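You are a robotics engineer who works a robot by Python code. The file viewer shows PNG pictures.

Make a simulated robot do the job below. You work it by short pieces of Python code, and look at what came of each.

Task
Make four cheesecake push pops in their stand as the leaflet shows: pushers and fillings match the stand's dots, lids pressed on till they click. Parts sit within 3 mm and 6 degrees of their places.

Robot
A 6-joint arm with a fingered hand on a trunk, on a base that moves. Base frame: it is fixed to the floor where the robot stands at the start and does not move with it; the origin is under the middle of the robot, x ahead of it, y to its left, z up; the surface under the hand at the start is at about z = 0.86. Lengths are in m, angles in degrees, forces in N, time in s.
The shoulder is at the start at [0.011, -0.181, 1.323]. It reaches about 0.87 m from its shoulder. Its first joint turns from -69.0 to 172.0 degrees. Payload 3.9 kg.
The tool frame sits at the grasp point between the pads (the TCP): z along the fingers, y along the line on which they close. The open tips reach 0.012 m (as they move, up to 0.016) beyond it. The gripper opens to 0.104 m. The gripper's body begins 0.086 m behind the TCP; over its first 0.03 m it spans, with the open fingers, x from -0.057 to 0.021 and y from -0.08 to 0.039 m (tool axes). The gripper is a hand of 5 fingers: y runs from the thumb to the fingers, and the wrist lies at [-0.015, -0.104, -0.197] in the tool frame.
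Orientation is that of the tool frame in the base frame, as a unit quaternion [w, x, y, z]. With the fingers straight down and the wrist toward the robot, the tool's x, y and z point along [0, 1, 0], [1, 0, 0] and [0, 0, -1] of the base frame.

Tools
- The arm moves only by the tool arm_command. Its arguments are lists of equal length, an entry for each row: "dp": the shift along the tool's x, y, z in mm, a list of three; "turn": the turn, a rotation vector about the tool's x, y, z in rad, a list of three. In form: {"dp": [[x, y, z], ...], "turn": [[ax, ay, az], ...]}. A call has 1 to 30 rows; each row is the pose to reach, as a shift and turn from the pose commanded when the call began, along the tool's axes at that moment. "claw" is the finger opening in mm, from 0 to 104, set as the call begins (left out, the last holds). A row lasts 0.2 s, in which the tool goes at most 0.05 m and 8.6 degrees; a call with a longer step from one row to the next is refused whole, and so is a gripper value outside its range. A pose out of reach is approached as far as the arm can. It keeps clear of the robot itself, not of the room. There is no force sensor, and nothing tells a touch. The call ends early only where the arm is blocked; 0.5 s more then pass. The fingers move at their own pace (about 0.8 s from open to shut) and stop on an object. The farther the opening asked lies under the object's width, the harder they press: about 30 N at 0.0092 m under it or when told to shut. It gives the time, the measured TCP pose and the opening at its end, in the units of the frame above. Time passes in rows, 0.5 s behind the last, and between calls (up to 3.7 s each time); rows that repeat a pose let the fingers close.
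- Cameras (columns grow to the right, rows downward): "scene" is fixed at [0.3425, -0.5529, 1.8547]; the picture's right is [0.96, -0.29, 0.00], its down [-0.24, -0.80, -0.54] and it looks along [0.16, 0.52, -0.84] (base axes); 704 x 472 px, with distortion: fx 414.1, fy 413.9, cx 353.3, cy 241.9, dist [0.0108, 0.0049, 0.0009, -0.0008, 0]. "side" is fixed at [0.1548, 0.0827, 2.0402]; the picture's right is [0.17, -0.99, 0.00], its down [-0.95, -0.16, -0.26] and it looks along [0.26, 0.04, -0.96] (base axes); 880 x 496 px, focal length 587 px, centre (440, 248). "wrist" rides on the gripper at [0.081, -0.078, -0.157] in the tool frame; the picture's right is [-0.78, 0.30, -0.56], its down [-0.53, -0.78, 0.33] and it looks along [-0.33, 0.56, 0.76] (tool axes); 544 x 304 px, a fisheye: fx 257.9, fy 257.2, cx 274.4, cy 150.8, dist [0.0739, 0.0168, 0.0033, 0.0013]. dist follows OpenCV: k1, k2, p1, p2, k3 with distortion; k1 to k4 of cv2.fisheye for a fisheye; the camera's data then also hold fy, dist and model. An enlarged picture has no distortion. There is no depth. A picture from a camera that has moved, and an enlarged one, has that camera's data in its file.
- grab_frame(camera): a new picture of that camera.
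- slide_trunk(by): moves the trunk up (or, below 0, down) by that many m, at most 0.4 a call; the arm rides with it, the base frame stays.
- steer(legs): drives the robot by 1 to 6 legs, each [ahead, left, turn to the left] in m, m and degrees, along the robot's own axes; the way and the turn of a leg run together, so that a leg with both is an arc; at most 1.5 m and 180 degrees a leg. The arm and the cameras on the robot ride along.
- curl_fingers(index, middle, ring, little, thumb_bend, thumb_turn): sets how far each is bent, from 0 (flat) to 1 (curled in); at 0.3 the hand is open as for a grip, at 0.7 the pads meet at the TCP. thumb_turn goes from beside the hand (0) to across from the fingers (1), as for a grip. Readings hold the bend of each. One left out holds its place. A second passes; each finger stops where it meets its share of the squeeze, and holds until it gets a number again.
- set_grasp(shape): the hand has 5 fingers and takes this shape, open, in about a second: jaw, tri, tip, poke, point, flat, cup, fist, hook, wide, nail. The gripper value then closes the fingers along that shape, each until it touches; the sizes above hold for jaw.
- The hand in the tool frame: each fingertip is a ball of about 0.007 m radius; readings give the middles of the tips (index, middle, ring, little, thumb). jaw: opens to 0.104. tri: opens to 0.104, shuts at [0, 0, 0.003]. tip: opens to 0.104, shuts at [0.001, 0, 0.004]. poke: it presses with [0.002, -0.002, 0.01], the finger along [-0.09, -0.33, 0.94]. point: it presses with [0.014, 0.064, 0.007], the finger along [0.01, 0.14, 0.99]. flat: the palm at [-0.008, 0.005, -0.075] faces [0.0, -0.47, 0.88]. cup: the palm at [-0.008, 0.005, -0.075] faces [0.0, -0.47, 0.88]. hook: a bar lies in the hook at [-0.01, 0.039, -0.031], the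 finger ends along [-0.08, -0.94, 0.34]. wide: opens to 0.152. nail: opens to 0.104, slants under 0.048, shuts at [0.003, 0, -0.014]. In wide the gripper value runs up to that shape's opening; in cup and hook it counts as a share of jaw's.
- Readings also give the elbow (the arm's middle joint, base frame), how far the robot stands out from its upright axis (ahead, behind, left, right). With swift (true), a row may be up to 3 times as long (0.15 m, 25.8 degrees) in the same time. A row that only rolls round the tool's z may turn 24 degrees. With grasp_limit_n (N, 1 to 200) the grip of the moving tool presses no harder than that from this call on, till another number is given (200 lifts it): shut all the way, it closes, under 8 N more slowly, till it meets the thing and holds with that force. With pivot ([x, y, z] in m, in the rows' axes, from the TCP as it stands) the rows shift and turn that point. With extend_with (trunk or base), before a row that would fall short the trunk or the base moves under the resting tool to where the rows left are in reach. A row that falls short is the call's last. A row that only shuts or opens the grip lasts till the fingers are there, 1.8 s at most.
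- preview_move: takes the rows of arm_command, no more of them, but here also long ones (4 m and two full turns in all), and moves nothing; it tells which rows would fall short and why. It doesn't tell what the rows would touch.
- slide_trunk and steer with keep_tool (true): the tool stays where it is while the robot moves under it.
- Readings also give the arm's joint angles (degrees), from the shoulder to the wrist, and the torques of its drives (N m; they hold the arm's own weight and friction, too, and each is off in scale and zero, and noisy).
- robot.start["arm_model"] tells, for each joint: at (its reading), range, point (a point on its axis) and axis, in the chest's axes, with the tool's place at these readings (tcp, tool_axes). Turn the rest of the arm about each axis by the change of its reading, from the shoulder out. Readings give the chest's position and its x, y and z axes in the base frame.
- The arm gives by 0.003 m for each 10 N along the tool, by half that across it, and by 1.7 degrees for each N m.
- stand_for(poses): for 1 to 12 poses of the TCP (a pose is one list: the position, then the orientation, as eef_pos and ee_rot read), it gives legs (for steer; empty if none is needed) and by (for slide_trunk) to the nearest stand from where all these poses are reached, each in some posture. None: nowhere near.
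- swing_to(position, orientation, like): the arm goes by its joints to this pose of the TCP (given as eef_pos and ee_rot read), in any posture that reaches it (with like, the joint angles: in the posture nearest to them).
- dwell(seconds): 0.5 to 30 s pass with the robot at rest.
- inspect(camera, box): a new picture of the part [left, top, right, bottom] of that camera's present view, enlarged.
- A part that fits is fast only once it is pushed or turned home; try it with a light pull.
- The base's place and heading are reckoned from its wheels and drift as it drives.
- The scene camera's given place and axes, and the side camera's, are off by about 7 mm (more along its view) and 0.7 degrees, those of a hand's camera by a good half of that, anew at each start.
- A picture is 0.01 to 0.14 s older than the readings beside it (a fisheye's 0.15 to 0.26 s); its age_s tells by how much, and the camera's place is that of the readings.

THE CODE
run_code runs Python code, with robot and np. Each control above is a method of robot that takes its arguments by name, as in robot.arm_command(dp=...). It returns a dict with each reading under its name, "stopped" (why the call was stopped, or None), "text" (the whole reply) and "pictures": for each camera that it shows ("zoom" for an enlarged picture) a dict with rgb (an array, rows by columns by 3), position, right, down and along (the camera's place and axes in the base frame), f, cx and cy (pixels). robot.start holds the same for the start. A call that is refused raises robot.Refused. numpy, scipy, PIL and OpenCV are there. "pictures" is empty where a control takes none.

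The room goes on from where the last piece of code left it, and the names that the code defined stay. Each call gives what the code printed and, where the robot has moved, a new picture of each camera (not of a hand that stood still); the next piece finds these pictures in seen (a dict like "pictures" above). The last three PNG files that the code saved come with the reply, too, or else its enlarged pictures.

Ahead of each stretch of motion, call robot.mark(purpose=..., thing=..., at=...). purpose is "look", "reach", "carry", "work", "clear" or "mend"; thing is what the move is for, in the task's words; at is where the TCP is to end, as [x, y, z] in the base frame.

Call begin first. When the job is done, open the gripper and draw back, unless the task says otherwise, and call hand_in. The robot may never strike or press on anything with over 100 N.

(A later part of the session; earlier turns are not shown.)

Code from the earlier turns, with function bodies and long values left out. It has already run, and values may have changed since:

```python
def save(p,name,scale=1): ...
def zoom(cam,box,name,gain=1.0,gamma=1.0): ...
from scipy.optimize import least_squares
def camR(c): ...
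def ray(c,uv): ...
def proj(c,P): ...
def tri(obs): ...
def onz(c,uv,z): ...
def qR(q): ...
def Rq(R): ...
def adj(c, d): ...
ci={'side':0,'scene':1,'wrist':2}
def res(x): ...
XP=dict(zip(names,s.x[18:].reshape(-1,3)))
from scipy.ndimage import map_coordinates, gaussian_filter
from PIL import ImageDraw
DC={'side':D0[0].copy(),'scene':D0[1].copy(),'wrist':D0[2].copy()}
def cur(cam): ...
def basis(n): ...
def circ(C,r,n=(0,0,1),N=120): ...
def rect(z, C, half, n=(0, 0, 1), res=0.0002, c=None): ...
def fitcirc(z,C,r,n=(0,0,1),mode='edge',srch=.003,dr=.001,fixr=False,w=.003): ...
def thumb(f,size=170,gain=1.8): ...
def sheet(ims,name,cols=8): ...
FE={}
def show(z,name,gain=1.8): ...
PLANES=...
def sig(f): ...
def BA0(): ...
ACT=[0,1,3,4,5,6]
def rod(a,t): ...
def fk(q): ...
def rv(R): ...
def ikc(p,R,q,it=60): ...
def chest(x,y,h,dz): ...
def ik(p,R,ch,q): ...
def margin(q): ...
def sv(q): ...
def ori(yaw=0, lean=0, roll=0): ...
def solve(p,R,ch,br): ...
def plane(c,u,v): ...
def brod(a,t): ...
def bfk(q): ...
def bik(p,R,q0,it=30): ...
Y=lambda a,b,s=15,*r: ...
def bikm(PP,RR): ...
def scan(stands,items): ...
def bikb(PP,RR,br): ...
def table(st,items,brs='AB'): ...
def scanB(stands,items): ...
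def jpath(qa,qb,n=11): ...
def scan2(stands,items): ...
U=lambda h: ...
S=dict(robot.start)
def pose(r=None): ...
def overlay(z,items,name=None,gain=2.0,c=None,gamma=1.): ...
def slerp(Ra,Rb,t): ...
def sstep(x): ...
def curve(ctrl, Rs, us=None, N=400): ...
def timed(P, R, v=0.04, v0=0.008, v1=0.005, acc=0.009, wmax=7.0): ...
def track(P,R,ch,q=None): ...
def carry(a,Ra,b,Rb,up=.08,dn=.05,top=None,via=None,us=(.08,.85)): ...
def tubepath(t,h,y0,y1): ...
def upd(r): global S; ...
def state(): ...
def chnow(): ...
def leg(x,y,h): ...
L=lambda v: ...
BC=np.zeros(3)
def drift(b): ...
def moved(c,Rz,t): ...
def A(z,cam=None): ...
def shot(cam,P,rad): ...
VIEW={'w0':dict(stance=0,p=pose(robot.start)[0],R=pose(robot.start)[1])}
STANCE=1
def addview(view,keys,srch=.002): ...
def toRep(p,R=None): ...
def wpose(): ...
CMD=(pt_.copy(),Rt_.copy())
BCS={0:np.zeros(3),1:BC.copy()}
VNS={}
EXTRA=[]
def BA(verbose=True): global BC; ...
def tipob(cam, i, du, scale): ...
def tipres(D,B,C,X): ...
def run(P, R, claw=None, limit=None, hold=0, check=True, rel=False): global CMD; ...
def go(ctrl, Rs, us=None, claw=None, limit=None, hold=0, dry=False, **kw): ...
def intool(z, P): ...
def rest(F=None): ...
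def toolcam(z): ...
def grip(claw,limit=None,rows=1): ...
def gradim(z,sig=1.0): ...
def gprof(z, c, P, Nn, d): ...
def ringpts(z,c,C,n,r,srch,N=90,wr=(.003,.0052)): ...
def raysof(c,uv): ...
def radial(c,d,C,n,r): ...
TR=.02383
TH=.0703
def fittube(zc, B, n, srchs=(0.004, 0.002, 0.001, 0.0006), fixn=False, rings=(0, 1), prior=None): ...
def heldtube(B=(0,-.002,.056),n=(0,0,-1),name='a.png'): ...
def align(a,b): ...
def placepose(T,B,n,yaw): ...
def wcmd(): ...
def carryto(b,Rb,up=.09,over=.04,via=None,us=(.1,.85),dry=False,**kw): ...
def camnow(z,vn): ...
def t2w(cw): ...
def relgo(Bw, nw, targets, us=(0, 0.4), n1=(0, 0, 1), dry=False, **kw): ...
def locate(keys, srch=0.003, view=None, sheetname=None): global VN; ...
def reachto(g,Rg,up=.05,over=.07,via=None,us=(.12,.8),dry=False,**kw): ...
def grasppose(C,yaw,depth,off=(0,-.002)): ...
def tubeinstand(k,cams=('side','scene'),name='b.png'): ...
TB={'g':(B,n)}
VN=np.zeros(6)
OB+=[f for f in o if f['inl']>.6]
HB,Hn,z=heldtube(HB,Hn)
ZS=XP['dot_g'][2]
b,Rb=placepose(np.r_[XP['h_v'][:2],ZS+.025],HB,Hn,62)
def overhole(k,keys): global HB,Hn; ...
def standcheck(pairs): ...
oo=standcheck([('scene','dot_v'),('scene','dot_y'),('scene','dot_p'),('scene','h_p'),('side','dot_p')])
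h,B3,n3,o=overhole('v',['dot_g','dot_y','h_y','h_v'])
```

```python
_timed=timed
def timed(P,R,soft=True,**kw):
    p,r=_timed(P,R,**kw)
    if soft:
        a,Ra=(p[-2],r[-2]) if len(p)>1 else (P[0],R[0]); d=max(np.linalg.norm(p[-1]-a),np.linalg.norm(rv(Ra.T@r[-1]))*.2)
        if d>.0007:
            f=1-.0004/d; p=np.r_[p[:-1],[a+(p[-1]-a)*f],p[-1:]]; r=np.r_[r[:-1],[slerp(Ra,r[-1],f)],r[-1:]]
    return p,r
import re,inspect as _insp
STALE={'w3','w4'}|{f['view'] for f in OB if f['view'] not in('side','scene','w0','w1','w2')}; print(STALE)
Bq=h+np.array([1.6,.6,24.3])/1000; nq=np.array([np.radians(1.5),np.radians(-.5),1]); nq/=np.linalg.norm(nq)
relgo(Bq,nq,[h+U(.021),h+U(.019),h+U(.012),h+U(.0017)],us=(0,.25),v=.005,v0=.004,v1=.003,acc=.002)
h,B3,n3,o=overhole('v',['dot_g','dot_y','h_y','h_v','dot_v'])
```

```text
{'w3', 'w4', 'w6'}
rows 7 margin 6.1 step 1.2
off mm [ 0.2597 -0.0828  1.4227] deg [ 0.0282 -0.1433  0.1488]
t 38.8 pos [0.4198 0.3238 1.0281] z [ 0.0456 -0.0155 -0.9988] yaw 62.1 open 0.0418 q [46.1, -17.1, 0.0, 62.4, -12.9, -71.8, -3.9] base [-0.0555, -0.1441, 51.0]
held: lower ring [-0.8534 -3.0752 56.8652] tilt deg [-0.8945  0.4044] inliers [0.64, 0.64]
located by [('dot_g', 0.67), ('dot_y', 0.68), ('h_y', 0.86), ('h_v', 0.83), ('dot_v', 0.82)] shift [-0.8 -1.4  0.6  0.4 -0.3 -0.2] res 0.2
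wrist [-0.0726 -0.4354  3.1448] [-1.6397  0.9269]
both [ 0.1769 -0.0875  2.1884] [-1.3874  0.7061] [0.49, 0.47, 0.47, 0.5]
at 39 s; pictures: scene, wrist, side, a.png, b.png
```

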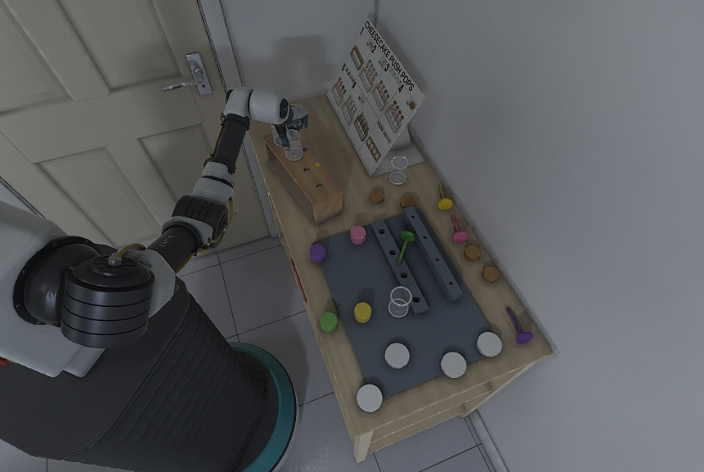

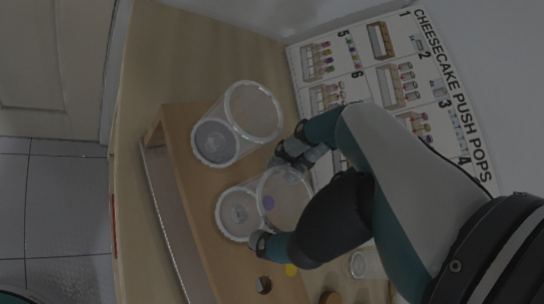

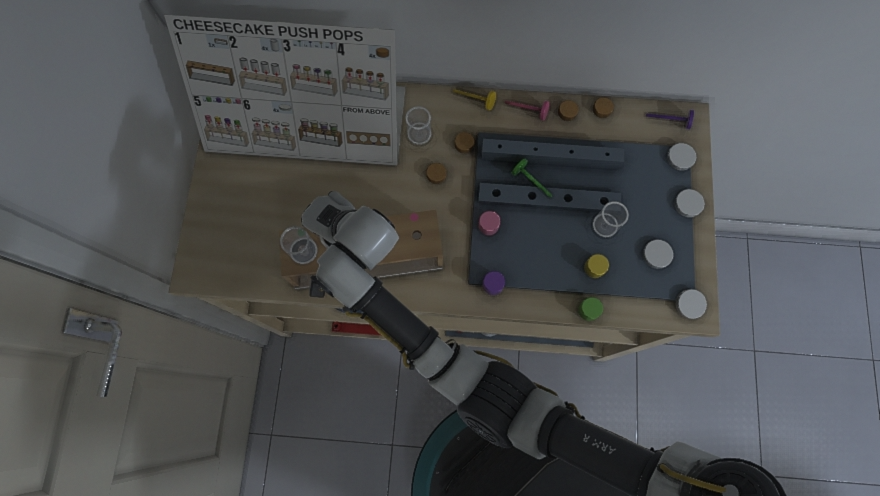

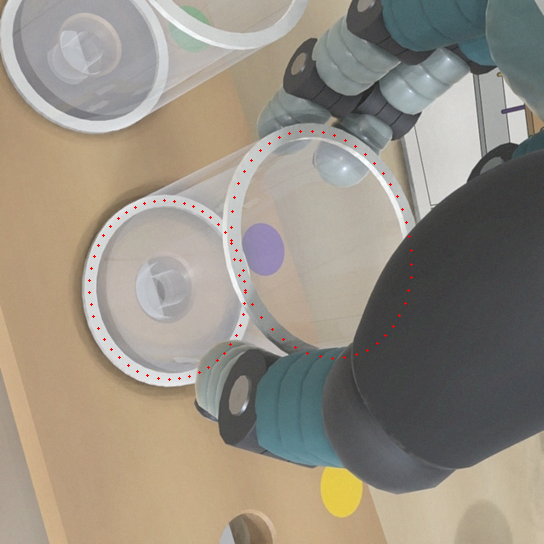

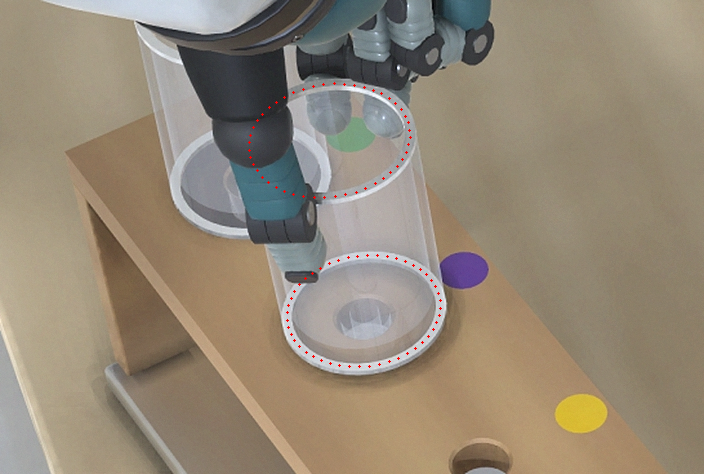

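```python
OB+=o
import types
src_sig=np.array([.0005,.0005,.0005,.0015,.0015,.0015])
def BA(verbose=True):
    global BC
    ob=[f for f in OB if f['name']!='lid4']
    nm=sorted({f['name'] for f in ob}); ix={k:i for i,k in enumerate(nm)}
    vs=['side','scene']+sorted({f['view'] for f in ob}-{'side','scene'}); vi={v:i for i,v in enumerate(vs)}
    sts=sorted({VIEW[v]['stance'] for v in vs[2:]}); base={}
    for f in ob: base.setdefault(f['view'],{k:f['z'][k] for k in ('position','right','down','along')})
    oi=np.array([ix[f['name']] for f in ob]); ov=np.array([vi[f['view']] for f in ob]); sg=np.array([sig(f) for f in ob])
    d=np.array([[(f['uv'][0]-f['z']['cx'])/f['z']['f'],(f['uv'][1]-f['z']['cy'])/f['z']['f'],1] for f in ob]); d/=np.linalg.norm(d,axis=1)[:,None]
    E=np.array([basis(x)[:2] for x in d]); nv=len(vs)-2; ns=len(sts)
    VS=np.array([[.0025]*3+[.002]*3 if v in STALE else [.0007]*3+[.0013]*3 for v in vs[2:]])
    def un(x): return x[:18].reshape(3,6),x[18:18+3*ns].reshape(-1,3),x[18+3*ns:18+3*ns+6*nv].reshape(-1,6),x[18+3*ns+6*nv:].reshape(-1,3)
    def res(x):
        D,B,V,X=un(x); C=[adj(base['side'],D[0]),adj(base['scene'],D[1])]
        for j,v in enumerate(vs[2:]): C.append(adj(moved(adj(base[v],D[2]),*drift(B[sts.index(VIEW[v]['stance'])])),V[j]))
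        Pc=np.array([c['position'] for c in C]); Rc=np.array([camR(c) for c in C])
        q=np.einsum('nij,nj->ni',Rc[ov],X[oi]-Pc[ov]); r=list((np.einsum('nij,nj->ni',E,q)/sg[:,None]).ravel())
        r+=list((D/np.array([[.005,.005,.008,.008,.008,.008]]*2+[[.003,.003,.004,.004,.004,.004]])).ravel())
        r+=list((V/VS).ravel())
        for s_,b in zip(sts,B): r+=list(b/([.0003,.0003,.0005] if s_==0 else [.008,.008,.01]))
        for ks in PLANES:
            z=X[[ix[k] for k in ks],2]; r+=list((z-z.mean())/.0001)
        r.append((X[ix['dot_g'],2]-X[ix['h_g'],2]-.001)/.0005)
        for t in 'ABCD': r+=list((X[ix['tube%s_top'%t],:2]-X[ix['tube%s_bot'%t],:2])/.0003)
        for e in EXTRA: r+=list(e(D,dict(zip(sts,B)),dict(zip(vs,C)),dict(zip(nm,X))))
        return np.array(r)
    x0=np.r_[DC['side'],DC['scene'],DC['wrist'],np.ravel([BCS.get(s_,BC) for s_ in sts]),np.ravel([VNS.get(v,np.zeros(6)) for v in vs[2:]]),np.array([XP[k] for k in nm]).ravel()]
    s=least_squares(res,x0,loss='soft_l1',f_scale=1.5,x_scale=.001,max_nfev=30)
    D,B,V,X=un(s.x); sd=un(np.sqrt(np.diag(np.linalg.inv(s.jac.T@s.jac))))
    for c in DC: DC[c]=D[ci[c]].copy()
    for s_,b in zip(sts,B): BCS[s_]=b.copy()
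    if STANCE in BCS: BC=BCS[STANCE].copy()
    for v,x in zip(vs[2:],V): VNS[v]=x.copy()
    for k,P in zip(nm,X): XP[k]=P.copy()
    if verbose:
        print('rms',np.sqrt(np.mean(s.fun**2)));print('wrist',D[2]*1000);print('sd wrist',sd[0][2]*1000);print('drift',B*1000);print('view noise',vs[2:],'\n',V*1000)
    return s
s=BA(); print(XP['dot_g'],XP['tubeA_top'])
g,Rg=grasppose(XP['tubeA_top'],-15,.014,(0,-.0025))
P,R,Q=reachto(g,Rg,up=.06,over=.06,dry=True,v=.035); print(np.round(np.c_[P*1000,Q[:,ACT]]).astype(int))
```

```text
rms 0.4301214064777795
wrist [-2.0447 -0.2653  0.5622  1.5362 -5.4674 -2.3691]
sd wrist [0.5938 0.616  1.3329 1.4449 1.3791 1.4286]
drift [[-0.022   0.0091 -0.0364]
 [ 0.6015  0.0262  1.1345]]
view noise ['w0', 'w1', 'w2', 'w3', 'w4', 'w6', 'w9'] 
 [[ 0.1093 -0.0436 -0.3553 -0.0154 -0.5054  0.4315]
 [ 0.5345 -0.2735  0.2135  1.2341  1.288   0.4057]
 [ 0.0716  0.1589  0.0348 -1.04   -0.0717 -1.3237]
 [-0.105  -1.4051  0.7299  0.7355 -0.3184  0.4321]
 [ 0.3234  2.3408 -0.907  -0.3405  0.1706  0.5542]
 [ 0.1295 -0.2255 -0.2269 -0.2601 -0.3669 -0.4025]
 [-0.3221 -0.1552  0.2053  0.1786 -0.3503 -0.1716]]
[0.4354 0.398  0.9689] [ 0.5749 -0.1912  0.9537]
rows 23 margin 6.1 step 9.2 [-11.  46.   0. 106.   9. -82.  80.]
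[[ 420  324 1035   47  -17   63  -12  -73   -4]
 [ 420  322 1052   47  -17   64  -12  -75   -4]
 [ 423  311 1074   48  -16   69  -12  -80   -5]
 [ 432  281 1079   45  -15   76  -10  -84   -7]
 [ 442  249 1075   41  -13   83  -11  -86   -5]
 [ 452  217 1070   38  -11   88  -12  -88   -1]
 [ 462  185 1065   34   -9   93  -14  -90    3]
 [ 471  154 1059   31   -6   97  -15  -91    8]
 [ 480  125 1053   29   -4   99  -17  -92   14]
 [ 489   97 1048   26   -2  102  -18  -93   19]
 [ 497   69 1042   24    1  103  -19  -95   25]
 [ 506   40 1036   22    4  105  -19  -96   32]
 [ 515   10 1030   19    8  106  -18  -98   38]
 [ 525  -21 1023   17   13  107  -17 -100   46]
 [ 534  -53 1017   14   18  108  -13 -101   53]
 [ 544  -85 1009   10   24  109   -9 -102   60]
 [ 554 -117 1002    5   31  110   -2 -100   67]
 [ 563 -148  994   -1   40  111    6  -96   73]
 [ 572 -176  981   -9   49  111   12  -90   80]
 [ 576 -189  962  -12   50  109   12  -85   82]
 [ 576 -192  947  -12   48  107   10  -83   81]
 [ 576 -192  940  -11   46  106    9  -82   80]
 [ 576 -192  940  -11   46  106    9  -82   80]]
at 39 s; pictures: none, as the robot has not moved
```

```python
robot.mark(purpose='clear',thing='second tube',at=L(wcmd()[0]+U(.05)))
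grip(68)
robot.mark(purpose='reach',thing='third tube',at=L(g))
reachto(g,Rg,up=.06,over=.07,claw=74,v=.037)
B,n,zs=tubeinstand('v'); TB['v']=(B,n)
overlay(zs[0],[('circ',B,TR,n),('circ',B+n*TH,TR,n)],'b.png')
HB,Hn,z=heldtube((0,-.002,.056),(0,0,-1))
```

```text
t 40.1 pos [0.4196 0.3239 1.0283] z [ 0.0432 -0.0169 -0.9989] yaw 62.1 open 0.0705 q [46.2, -17.1, 0.0, 62.3, -12.9, -71.8, -3.9] base [-0.0555, -0.1441, 51.0]
[[0.0088, 0.0418, 0.0037], [-0.0087, 0.0409, 0.0043], [-0.0251, -0.0064, -0.0564], [-0.036, -0.0077, -0.0634], [0.0001, -0.0414, 0.0029]] [0.43, 0.44, 0.96, 0.97, 0.43, 0.99]
rows 23 margin 6.1 step 10.3
off mm [-0.4863 -0.8098 -0.9557] deg [ 0.2303 -0.1121  0.2022]
t 45.8 pos [ 0.576  -0.1928  0.9387] z [ 0.002  0.004 -1.   ] yaw -14.9 open 0.076 q [-11.1, 46.0, 0.0, 106.7, 8.3, -83.0, 79.7] base [-0.0555, -0.1441, 51.0]
tube v off mm [-0.8398 -0.3273  0.9582] tilt [-0.0539 -0.3477] [0.61, 0.97, 0.62, 0.8]
held: lower ring [-0.9521 -3.8284 56.9132] tilt deg [ 0.035  -0.0418] inliers [0.81, 0.51]
at 46 s; pictures: scene, wrist, side, b.png, a.png
```

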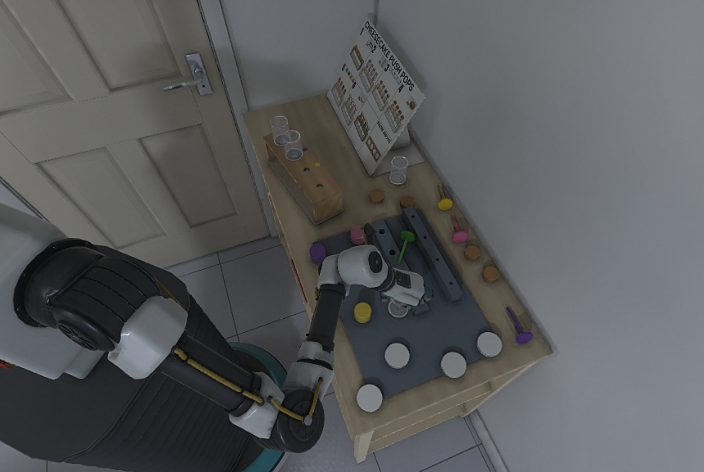

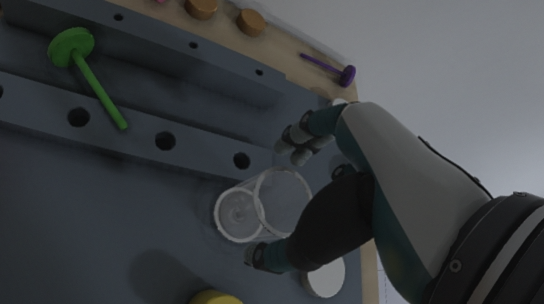

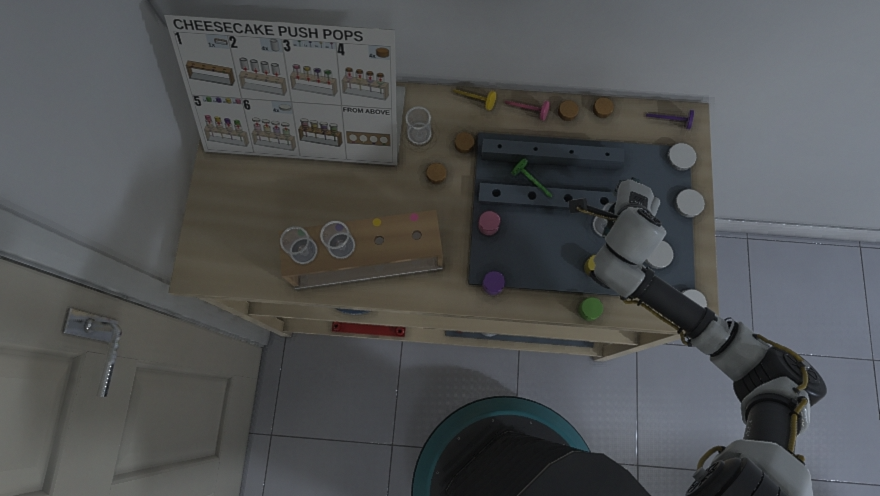

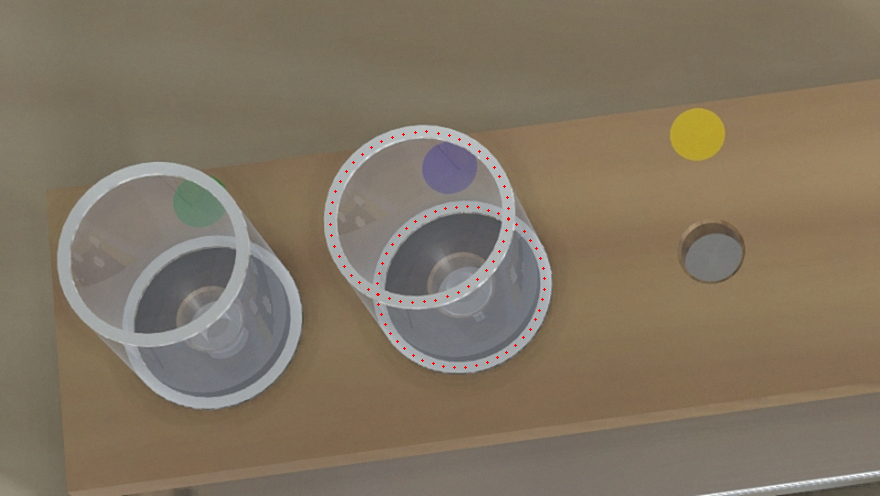

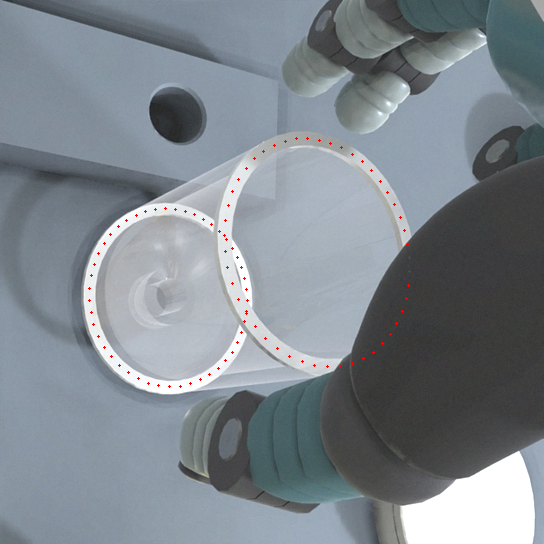

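```python
VN=np.zeros(6)
o=addview('w%d'%len(VIEW),['rs2','rs4','rb2','rb3','rb4','crust4'],srch=.003); print([(f['name'],round(f['inl'],2)) for f in o])
OB+=[f for f in o if f['inl']>.6]; s=BA(False)
grip(0,7)
HB,Hn,z=heldtube(HB,Hn)
ZS=XP['dot_g'][2]
b,Rb=placepose(np.r_[XP['h_y'][:2],ZS+.025],HB,Hn,55)
P,R,Q=carryto(b,Rb,up=.075,over=.04,dry=True,us=(.15,.9),v=.037); print(np.round(np.c_[P*1000,Q[:,ACT]]).astype(int))
```

```text
[('rs2', 1.0), ('rs4', 1.0), ('rb2', 1.0), ('rb3', 0.97), ('rb4', 1.0), ('crust4', 0.77)]
t 47.6 pos [ 0.576  -0.1927  0.9384] z [ 0.002  0.004 -1.   ] yaw -14.9 open 0.0459 q [-11.1, 45.9, 0.0, 106.6, 8.2, -83.0, 79.6] base [-0.0555, -0.1441, 51.0]
[[0.0091, 0.026, 0.0048], [-0.0088, 0.029, 0.0032], [-0.0257, -0.0069, -0.0546], [-0.0369, -0.0082, -0.0626], [-0.0003, -0.0363, 0.0027]] [0.55, 0.53, 0.95, 0.96, 0.49, 1.0]
held: lower ring [-0.8311 -4.0355 55.2946] tilt deg [0.0431 2.8364] inliers [0.74, 0.51]
rows 20 margin 10.8 step 9.4 [ 38. -12.   0.  82. -10. -81.  -2.]
[[ 576 -192  948  -11   47  107   10  -84   80]
 [ 576 -190  964  -11   50  109   12  -86   81]
 [ 574 -182  988   -9   52  112   14  -90   82]
 [ 566 -157 1007   -2   45  113    9  -97   75]
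 [ 556 -125 1018    4   37  113    3 -100   66]
 [ 546  -91 1027    9   30  113   -2 -101   57]
 [ 536  -58 1036   12   23  113   -5 -100   48]
 [ 527  -27 1043   16   18  112   -7  -99   40]
 [ 518    3 1050   18   14  112   -8  -98   33]
 [ 509   32 1056   21   10  110   -8  -97   26]
 [ 501   62 1063   24    7  109   -7  -96   19]
 [ 491   92 1069   27    3  107   -7  -95   13]
 [ 482  125 1075   30    0  103   -6  -94    7]
 [ 471  159 1080   33   -4   99   -6  -93    2]
 [ 461  193 1083   36   -7   95   -6  -91   -2]
 [ 452  223 1081   38  -10   89   -7  -88   -3]
 [ 446  243 1070   39  -12   85   -9  -84   -2]
 [ 444  251 1057   39  -12   83  -10  -82   -2]
 [ 444  251 1051   38  -12   82  -10  -81   -2]
 [ 444  251 1050   38  -12   82  -10  -81   -2]]
at 48 s; pictures: scene, wrist, side, a.png
```

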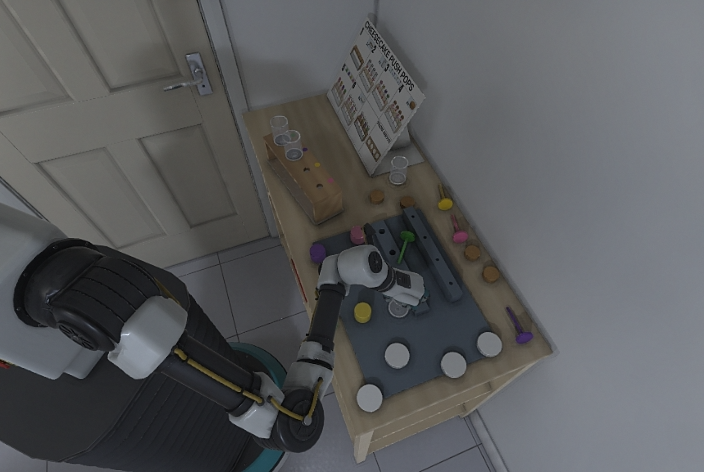

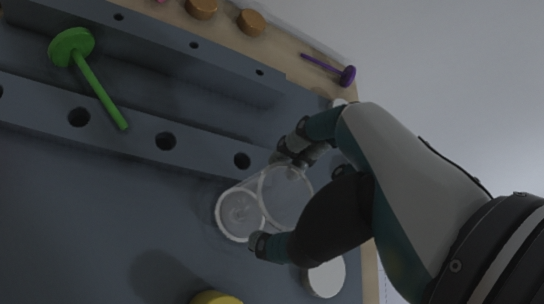

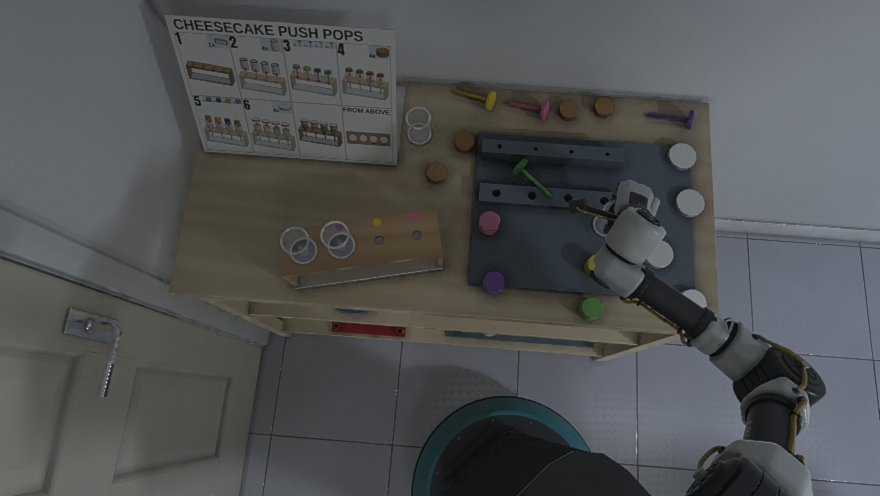

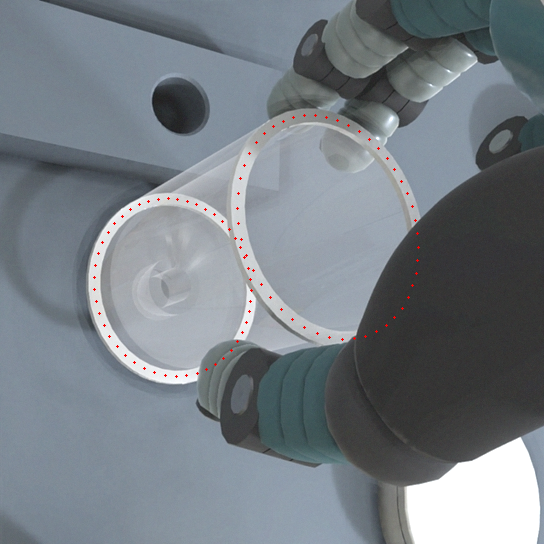

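```python
robot.mark(purpose='carry',thing='third tube to the yellow dot',at=L(b-U(.023)))
carryto(b,Rb,up=.075,over=.04,us=(.15,.9),v=.037)
h,B3,n3,o=overhole('y',['dot_g','dot_v','dot_p','h_p','h_y'])
```

```text
rows 20 margin 10.8 step 9.4
off mm [-0.9371 -0.5716  0.7747] deg [-0.0397  0.1472 -0.1037]
t 52.6 pos [0.4427 0.2509 1.0509] z [ 0.0253  0.0402 -0.9989] yaw 54.8 open 0.0418 q [37.6, -12.5, 0.0, 83.3, -10.1, -81.2, -2.0] base [-0.0555, -0.1441, 51.0]
held: lower ring [-0.1533 -4.2512 56.5249] tilt deg [-1.6496  2.2541] inliers [0.69, 0.5]
located by [('dot_g', 0.98), ('dot_v', 0.66), ('dot_p', 0.49), ('h_p', 0.69), ('h_y', 0.74)] shift [ 0.2  1.6  1.3 -0.6  0.3  0.4] res 0.5
wrist [ 0.3352 -1.1978 23.5737] [ 1.0681 -1.4171]
both [ 0.2509 -1.27   23.4504] [ 1.17   -1.3505] [0.69, 0.36, 0.68, 0.56]
at 53 s; pictures: scene, wrist, side, a.png, b.png
```

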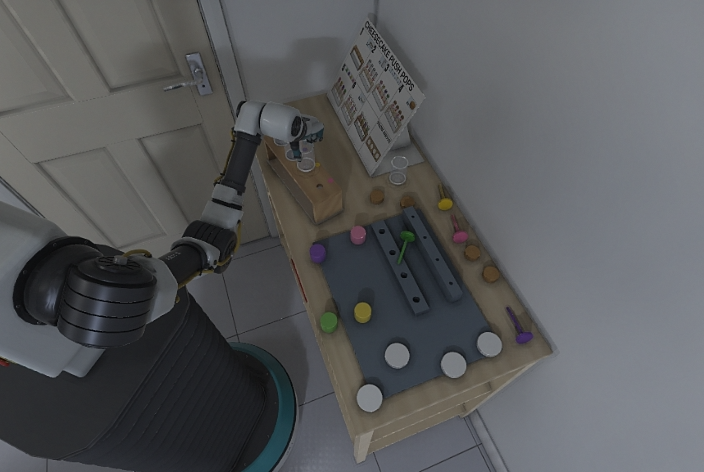

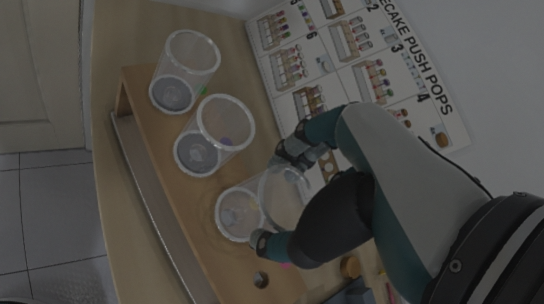

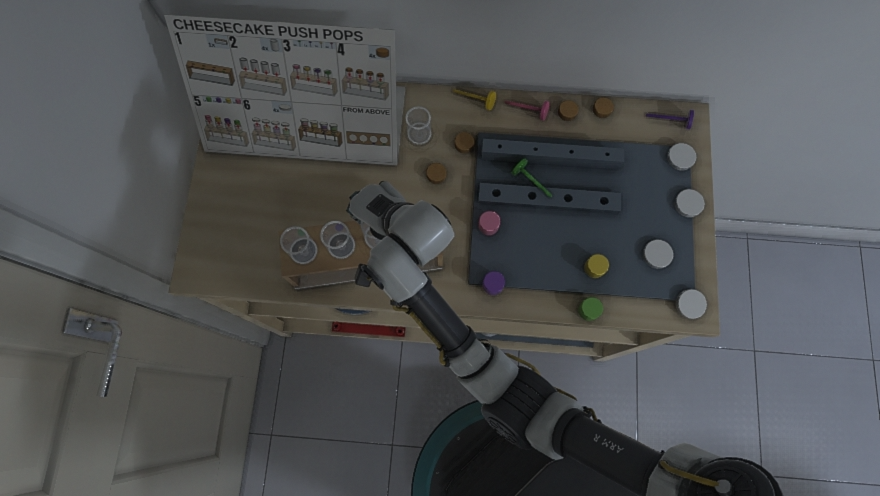

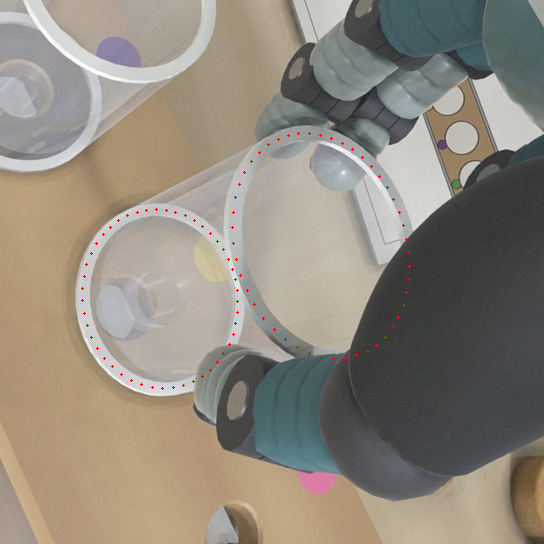

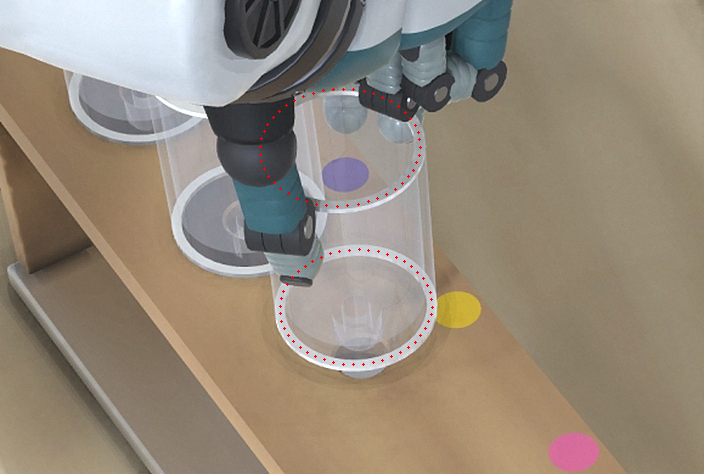

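```python
OB+=[f for f in o if f['inl']>.6]
nh=n3*[.4,.4,1]; nh/=np.linalg.norm(nh)
relgo(B3,n3,[h+U(.020),h+U(.018),h+U(.012),h+U(.0017)],us=(0,.25),n1=nh,v=.005,v0=.004,v1=.003,acc=.002)
h,B3,n3,o=overhole('y',['dot_g','dot_v','h_p','h_y'])
```

```text
rows 7 margin 10.4 step 0.7
off mm [ 0.0094 -1.4481  0.1763] deg [ 0.023   0.0001 -0.022 ]
t 54.3 pos [0.4427 0.2521 1.0285] z [ 0.0401  0.0272 -0.9988] yaw 55.0 open 0.0418 q [36.4, -12.8, 0.0, 80.8, -11.2, -77.7, -2.1] base [-0.0555, -0.1441, 51.0]
held: lower ring [-0.3028 -4.0605 56.6199] tilt deg [-1.5312  2.1447] inliers [0.77, 0.51]
located by [('dot_g', 0.97), ('dot_v', 0.69), ('h_p', 0.76), ('h_y', 0.8)] shift [ 0.3  0.9 -1.3 -0.4  0.2  0.3] res 0.3
wrist [1.5771 0.1816 2.8902] [ 0.284  -0.6956]
both [1.6317 0.221  2.5264] [ 0.3965 -0.6959] [0.17, 0.2, 0.69, 0.6]
at 54 s; pictures: scene, wrist, side, a.png, b.png
```

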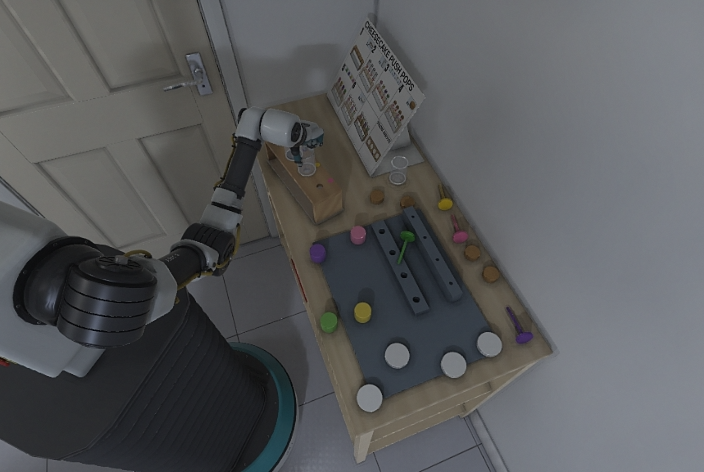

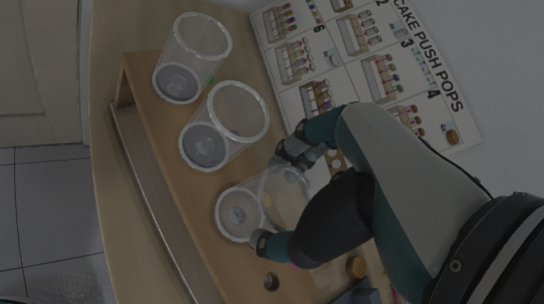

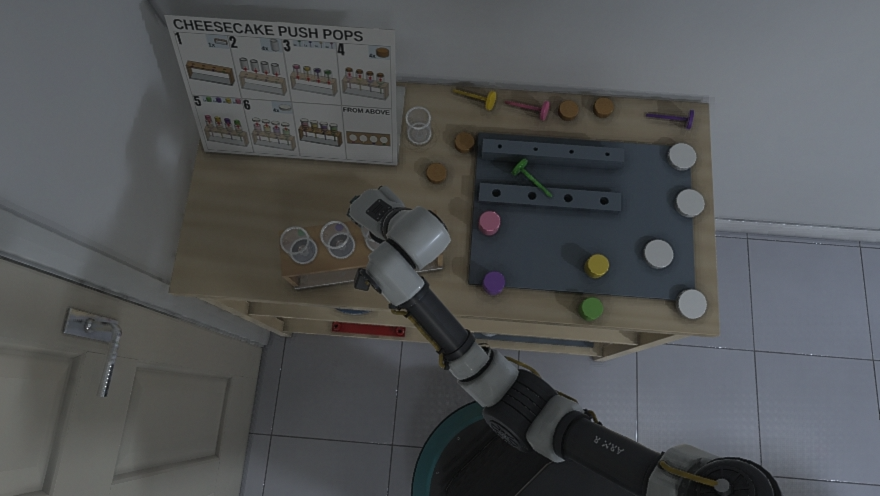

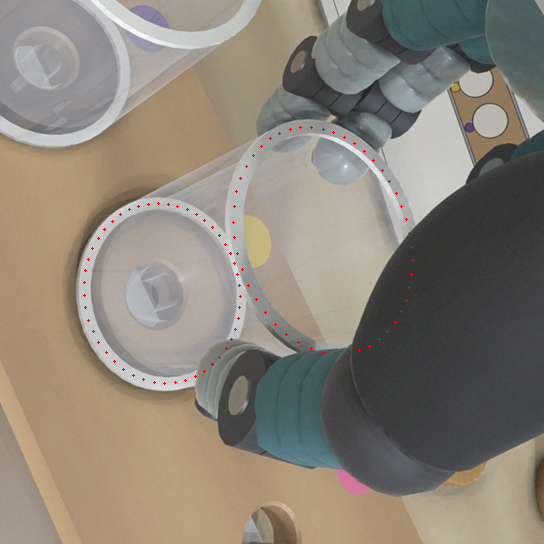

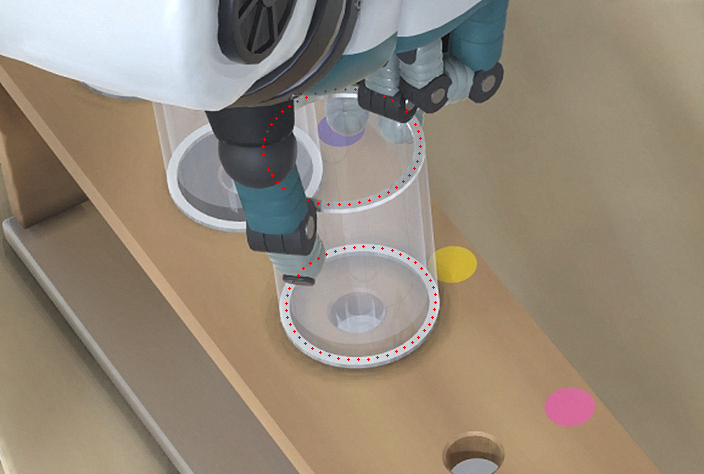

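```python
from scipy.ndimage import distance_transform_edt as edt
from scipy.spatial import ConvexHull
def cmask(z,col):
    a=gaussian_filter(z['rgb'].astype(np.float32),(.8,.8,0))+2; r,g_,b_=a[...,0],a[...,1],a[...,2]; s=r+g_+b_
    if col=='y': v=(np.minimum(r,g_*1.25)-b_)/s; th=.24
    elif col=='p': v=np.minimum((r-g_)/s,((b_-g_)/s+.03)*2.2); th=.105
    elif col=='v': v=np.minimum((b_-g_)/s,(r-g_)/s*2+.04); th=.1
    elif col=='g': v=(g_-np.maximum(r,b_))/s; th=.085
    return v>th
def sdf(z,col):
    k='sdf'+col
    if k not in z:
        m=cmask(z,col); z[k]=gaussian_filter(np.where(m,.5-edt(m),edt(~m)-.5),.8)
    return z[k]
PU=dict(R=.021,T=.007,r=.0033,L=.088)
def outline(c,C,n,G=PU):
    # outline of a pusher: C middle of the disc, n toward the rod's tip
    P=np.r_[circ(C-n*G['T']/2,G['R'],n,90),circ(C+n*G['T']/2,G['R'],n,90)]; uv=proj(c,P); H=uv[ConvexHull(uv).vertices]
    H=np.r_[H,H[:1]]; s=np.r_[0,np.cumsum(np.linalg.norm(np.diff(H,axis=0),axis=1))]
    a=proj(c,C+n*.03)-proj(c,C); cen=proj(c,C); ang=np.arctan2(*(H-cen).T[::-1]); o=np.argsort(ang[:-1])
    t=np.linspace(-np.pi,np.pi,72,endpoint=False); D=[]
    d=np.c_[np.cos(t),np.sin(t)]; eq=ConvexHull(uv).equations; den=d@eq[:,:2].T; lam=np.where(den>1e-9,-(eq[:,:2]@cen+eq[:,2])/np.where(den>1e-9,den,1),1e9).min(1)
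    D=cen+d*lam[:,None]
    v=np.cross(n,C-c['position']); v/=np.linalg.norm(v); ss=np.linspace(G['T']/2+.002,G['T']/2+G['L']-G['r'],30)
    E=C+n*(G['T']/2+G['L']-G['r']); w=np.cross(E-c['position'],v); w/=np.linalg.norm(w); w*=np.sign(w@n); tt=np.linspace(-1.2,1.2,9)
    Rd=np.r_[C+np.outer(ss,n)+v*G['r'],C+np.outer(ss,n)-v*G['r'],E+G['r']*(np.outer(np.cos(tt),w)+np.outer(np.sin(tt),v))]
    ru=proj(c,Rd); vis=(ru@eq[:,:2].T+eq[:,2]).max(1)>3
    e0,e1=proj(c,C),proj(c,E); ax=(e1-e0)/np.linalg.norm(e1-e0); hw=np.linalg.norm(ru[0]-ru[30])/2
    dv=~((np.abs((D-e0)@[ax[1],-ax[0]])<hw+3)&((D-e0)@ax>0))
    return np.r_[D,ru],np.r_[dv,vis]
def fitpusher(zc,col,C,n,geo=False,prior=None):
    C=np.array(C,float); n=np.array(n,float); n/=np.linalg.norm(n); G=dict(PU)
    for fs in (.002,.0006,.00025):
        a,b,_=basis(n); vis=[outline(c,C,n,G)[1] for z,c in zc]
        def un(x):
            m=n+a*x[3]+b*x[4]; g=dict(G)
            if geo: g={k:G[k]+x[5+i] for i,k in enumerate(G)}
            return C+x[:3],m/np.linalg.norm(m),g
        def f(x):
            Cc,m,g=un(x); r=[]
            for (z,c),v in zip(zc,vis):
                uv=outline(c,Cc,m,g)[0][v]; r.append(map_coordinates(sdf(z,col),[uv[:,1],uv[:,0]],order=1,mode='nearest')/c['f']*((C-c['position'])@c['along']))
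            if prior: r.append(prior(Cc,m))
            return np.concatenate(r)
        o=least_squares(f,np.zeros(9 if geo else 5),loss='cauchy',f_scale=fs,x_scale=[.001]*3+[.02]*2+[.001]*4*geo,diff_step=None); C,n,G=un(o.x)
    return C,n,G,round(float((np.abs(o.fun)<.0003).mean()),2)
PP={}; ims=[]
init={'y':(XP['disc_y'],XP['tip_y']),'p':(XP['disc_p'],XP['tip_p']),'v':(XP['disc_v'],XP['tip_v']),'g':(np.array([.667,-.003,.892]),XP['tip_g'])}
for col,(C,T) in init.items():
    C=C+[.002,.006,-.005]; T=T+[.002,.003,-.004]
    zs=[shot(cam,(C+T)/2,.07) for cam in ('side','scene')]
    C,n,G,inl=fitpusher([(q,A(q)) for q in zs],col,C,T-C,geo=True); PP[col]=(C,n)
    print(col,C,n,'yaw %.1f dip %.1f'%(np.degrees(np.arctan2(n[1],n[0])),np.degrees(np.arcsin(-n[2]))),{k:round(v*1000,2) for k,v in G.items()},inl)
    for q in zs:
        im=overlay(q,[],gain=1.8); d=ImageDraw.Draw(im); uv,v=outline(A(q),C,n,G)
        for u in uv[v]: d.point(tuple(u),fill=(255,0,0)); d.point((u[0]+1,u[1]),fill=(255,0,0))
        w,hh=im.size; ims.append(im.crop((w//2-190,hh//2-190,w//2+190,hh//2+190)))
sheet(ims,'a.png',4)
```

```text
y [0.8186 0.0827 0.8839] [ 0.2422  0.948  -0.2066] yaw 75.7 dip 11.9 {'R': np.float64(20.55), 'T': np.float64(6.95), 'r': np.float64(2.89), 'L': np.float64(88.76)} 0.81
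p [ 0.8134 -0.0363  0.8844] [ 0.1991  0.9575 -0.2088] yaw 78.3 dip 12.0 {'R': np.float64(20.64), 'T': np.float64(7.19), 'r': np.float64(3.29), 'L': np.float64(88.26)} 0.85
v [ 0.8418 -0.3503  0.8875] [ 0.0884  0.9685 -0.2329] yaw 84.8 dip 13.5 {'R': np.float64(20.63), 'T': np.float64(5.75), 'r': np.float64(3.28), 'L': np.float64(90.68)} 0.96
g [0.6695 0.0016 0.8919] [-0.587  -0.8094 -0.0177] yaw -126.0 dip 1.0 {'R': np.float64(20.59), 'T': np.float64(8.04), 'r': np.float64(3.66), 'L': np.float64(88.44)} 0.9
at 54 s; pictures: a.png
```

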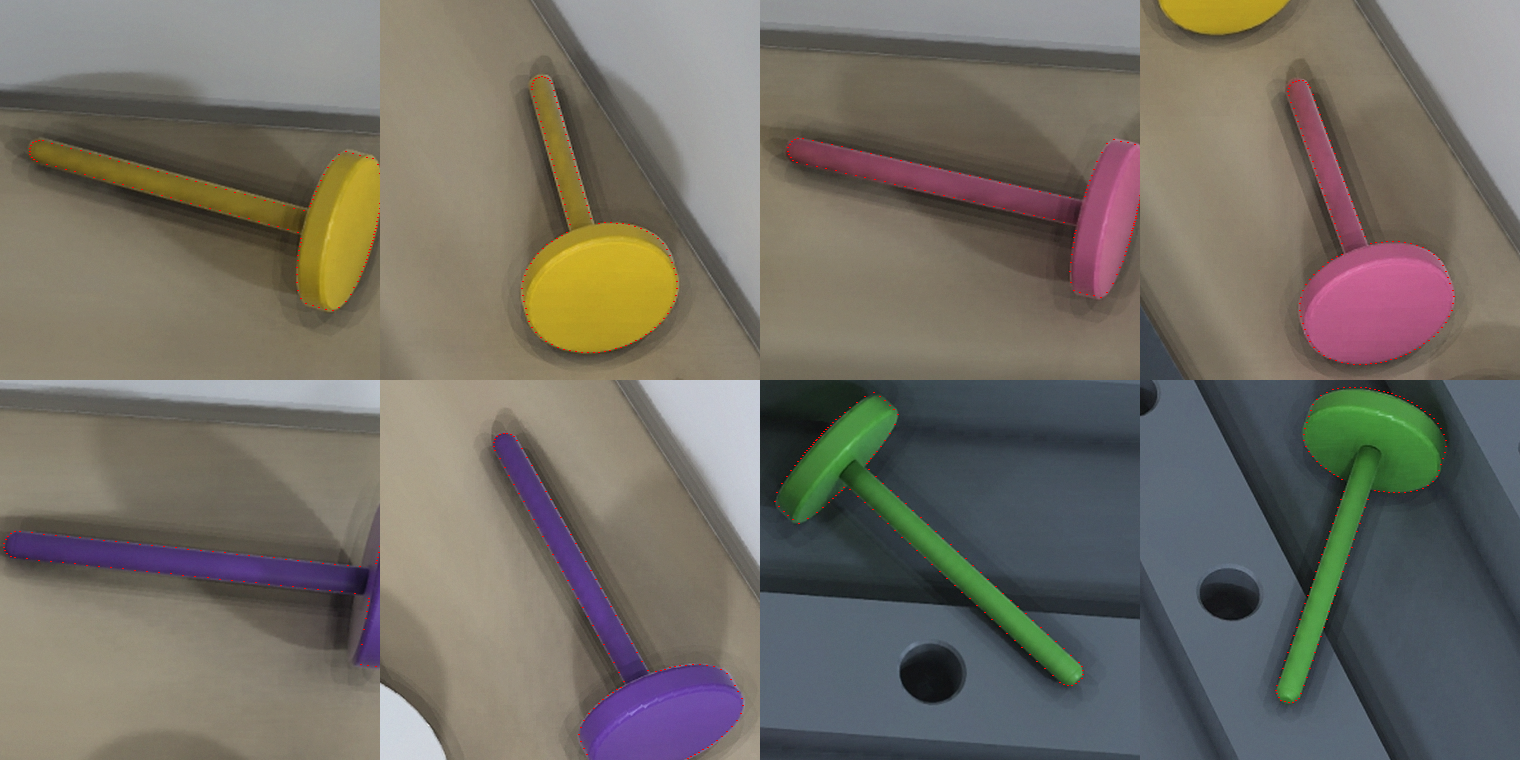

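```python
PU=dict(R=.0207,T=.0072,r=.0033,L=.0883)
PP['v']=(PP['v'][0]*[1,1,0]+[0.0005,0.001,.8845],np.array([.089,.974,-.208]))
def pinchR(n,lean,phi,side=1):
    # closing axis across the disc; the rod lies phi degrees from the tool's z toward +x (side=1) or -x
    n=np.array(n)/np.linalg.norm(n); hh=np.cross(n,[0,0,1])*side; hh/=np.linalg.norm(hh); u=np.cross(hh,n)*side
    l=np.radians(lean); y=np.cos(l)*hh+np.sin(l)*u; f=np.radians(phi); z=np.cos(f)*n+np.sin(f)*(-u*np.cos(l)+hh*np.sin(l))
    return np.c_[np.cross(y,z),y,z]
Rt=pinchR(PP['y'][1],20,65); print(Rt,Rt.T@PP['y'][1])
top=lambda k:np.r_[XP['h_'+k][:2],1.049]
itF={'tD':(XP['tubeD_top']-U(.014),Y(-5,25,15),U(.04)),'h_p':(XP['h_p']+U(.06),Y(35,75,20),U(.05)),
 'py':(PP['y'][0],[pinchR(PP['y'][1],20,f) for f in (58,68)],U(.06)),'pp':(PP['p'][0],[pinchR(PP['p'][1],12,f) for f in (68,)],U(.06)),'pv':(PP['v'][0],[pinchR(PP['v'][1],l,f) for f in (58,68,78) for l in (12,20)],U(.06)),
 'pg':(PP['g'][0],[pinchR(PP['g'][1],0,90,-1)],U(.06)),
 'ug':(top('g'),Y(30,150,20,0,-65),U(.1)),'uv':(top('v'),Y(30,150,20,0,-65),U(.1)),'up':(top('p'),Y(30,150,20,0,-65),U(.1)),
 'c2':(XP['crust2'],Y(0,60,20),U(.07)),'c4':(XP['crust4'],[(y,0,r) for y in (30,45,60) for r in (-30,-45)],U(.06)),'cg':(top('g'),Y(45,105,15),U(.04)),'cg2':(top('g'),Y(45,135,15,0,-35),U(.04))}
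DZ=(.03,-.04)
stands=[(x-.075*y,y,h,dz) for x in (.03,0,-.03) for y in (-.2,-.15,-.1,-.05) for h in (45,50,55,60,65) for dz in DZ]
M=scan2(stands,itF); print(list(itF)); M4=M.reshape(-1,2,len(itF)); Mx=M4.max(1)
for i in np.argsort(-np.sort(np.clip(Mx,-10,15),1)[:,:5].sum(1))[:16]: print(np.round(stands[i*2][:3],3),np.round(M4[i,0]).astype(int),np.round(M4[i,1]).astype(int))
```

```text
[[ 0.0998  0.9279  0.3591]
 [ 0.9744 -0.1642  0.1534]
 [ 0.2013  0.3346 -0.9206]] [ 0.9063 -0.      0.4226]
['tD', 'h_p', 'py', 'pp', 'pv', 'pg', 'ug', 'uv', 'up', 'c2', 'c4', 'cg', 'cg2']
[-0.019 -0.15  65.   ] [-99  18 -99  24   9  18  25  32  17  27  16  22  20] [ 11   8  21  35 -99   8  25  29  10  44  28  20  20]
[ 0.011 -0.15  60.   ] [-99  14  -9  32  11  17  13  23  14  34  27  14  10] [ 19   6  28  43 -99   7  13  22  11  42  37  14  10]
[-0.026 -0.05  50.   ] [-99  13 -99  11 -99  24  14  26  16  26 -99  11   8] [21  2 18 36 13 14 13 23 13 42 24 10  7]
[-0.022 -0.1   55.   ] [-99  15 -99  14 -99  22  16  27  17  23  10  14  11] [ 9  4 16 37  8 13 15 27 14 41 29 14 10]
[ 0.008 -0.1   60.   ] [24 13 15 36  5 15 17 23 10 45 25 16 12] [ 38   2  35  34 -99   5  17  20   1  43  32  12  12]
[ 0.008 -0.1   55.   ] [11 12  2 33 14 18 10 21 12 38 26 10  6] [ 29   4  32  44 -99   8   9  21   9  40  35  10   6]
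[-0.026 -0.05  55.   ] [ 14  16 -99  21 -99  21  21  22   4  35  11  15  14] [31  6 26 39  2 11 21 19  2 43 27 10 14]
[-0.022 -0.1   65.   ] [ 17  22  -3  30 -99  18  30  23  14  39  16  22  24] [ 33  16  31  26 -99   8  31  20  11  40  25  15  19]
[-0.026 -0.05  65.   ] [ 35  12  13  28 -99  20  24  16  14  42   6  18  24] [ 41   9  35  11 -99  14  21  13  14  36  17  12  16]
[ 0.011 -0.15  65.   ] [ 12  15   9  38 -99  14  20  28  12  41  29  19  16] [ 30   4  35  33 -99   4  20  26   8  44  30  17  16]
[-0.026 -0.05  60.   ] [ 26  18   1  28 -99  20  28  19   9  41   8  17  21] [ 39  15  29  28 -99  10  25  16   7  41  28  11  14]
[-0.022 -0.1   60.   ] [-99  17 -99  24 -99  19  23  27   8  32   9  19  17] [ 24   6  25  37 -99  10  23  24   6  44  29  16  17]
[ 0.008 -0.1   65.   ] [ 33  17  23  33 -99  14  25  19   7  47  25  18  19] [ 40  10  39  20 -99   4  25  16   7  39  19  14  17]
[-0.019 -0.15  60.   ] [-99  16 -99  15  10  21  18  28  19  16  10  17  14] [-99   7  10  37 -99  11  18  28  16  37  31  17  14]
[ 0.045 -0.2   65.   ] [-99  16  11  42 -99  12  12  19  14  40  36  14  10] [ 22   8  35  42 -99   3  11  19  11  41  36  14  10]
[ 0.004 -0.05  60.   ] [ 40  14  21  34 -99  16  23  15   3  47  26  15  16] [ 38  11  41  23 -99   6  22  12   2  39  23  10  12]
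at 54 s; pictures: none, as the robot has not moved
```

```python
chF=chest(.008,-.1,60,.03)
for y in (0,5,10,15,20):
    g,Rg=grasppose(XP['tubeD_top'],y,.014); Q,m,dq=track(np.array([g,g+U(.03),g+[-.03,-.02,.08]]),np.array([Rg]*3),chF); print(y,round(m),np.round(Q[0]))
def before(p,R,st):
    # the pose now that the base's move to st turns into (p,R)
    x0,y0,h0=S['robot x, y, heading']; Rz=rod(np.array([0,0,1.]),np.radians(h0-st[2]))
    return Rz@(np.array(p)-[st[0],st[1],0])+[x0,y0,0],Rz@R
def steerto(x,y,h):
    global CMD,STANCE
    x0,y0,h0=S['robot x, y, heading']; upd(robot.steer(legs=[leg(x,y,h)])); x1,y1,h1=S['robot x, y, heading']
    Rz=rod(np.array([0,0,1.]),np.radians(h1-h0)); CMD=(Rz@(CMD[0]-[x0,y0,0])+[x1,y1,0],Rz@CMD[1]); STANCE+=1
    p,R=rest(cur('wrist')); print('after steer off mm',1000*(p-CMD[0]),np.degrees(rv(R@CMD[1].T))); state()
robot.mark(purpose='clear',thing='third tube',at=L(wcmd()[0]+U(.05)))
grip(68)
g,Rg=grasppose(XP['tubeD_top'],12,.014,(0,-.0025))
robot.mark(purpose='reach',thing='fourth tube',at=L(g))
p1,R1=before([.655,.165,1.04],ori(16),(.008,-.1,60)); a=wcmd()[0]; print(p1)
go([a+U(.045),a+U(.065)+.1*(p1-a)*[1,1,0],p1+[-.04,.04,.02],p1],[R1],us=(.15,1),claw=74,soft=False)
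steerto(.008,-.1,60)
B,n,zs=tubeinstand('y'); TB['y']=(B,n)
```

```text
0 18 [ 55.  13.   0.  20. -25. -54.  62.]
5 24 [ 52.  14.   0.  26. -21. -55.  55.]
10 29 [ 50.  14.   0.  31. -17. -54.  48.]
15 32 [ 49.  15.   0.  34. -13. -54.  41.]
20 34 [ 48.  16.   0.  36.  -9. -53.  35.]
t 55.6 pos [0.4427 0.2522 1.0288] z [ 0.0401  0.0272 -0.9988] yaw 55.0 open 0.0694 q [36.4, -12.8, 0.0, 80.8, -11.2, -77.7, -2.1] base [-0.0555, -0.1441, 51.0]
[[0.0091, 0.0413, 0.0037], [-0.0093, 0.0403, 0.0043], [-0.0252, -0.0055, -0.0568], [-0.0371, -0.0073, -0.0642], [-0.0005, -0.043, 0.0026]] [0.44, 0.44, 0.96, 0.98, 0.42, 0.99]
[0.625  0.0164 1.04  ]
rows 13 margin 10.5 step 6.0
off mm [-0.1588 -1.8157  0.9   ] deg [-0.1813  0.3136 -0.1309]
t 58.8 pos [0.6243 0.0137 1.0409] z [-0.0055 -0.0032 -1.    ] yaw 6.8 open 0.0752 q [31.7, 18.8, 0.0, 86.1, -5.9, -89.3, 36.8] base [-0.0555, -0.1441, 51.0]
after steer off mm [1.4975 7.3008 1.0438] [-0.0662  0.3712  0.0007]
t 60.6 pos [0.6539 0.1609 1.0393] z [-0.004 -0.002 -1.   ] yaw 15.7 open 0.0752 q [31.6, 18.8, 0.0, 86.3, -6.0, -89.4, 36.8] base [0.0059, -0.1058, 59.7]
tube y off mm [ 0.3113 -0.2298  1.4111] tilt [-0.1417 -0.0361] [0.89, 0.93, 0.69, 0.53]
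at 61 s; pictures: scene, wrist, side, 322_zoom.png, 323_zoom.png
```

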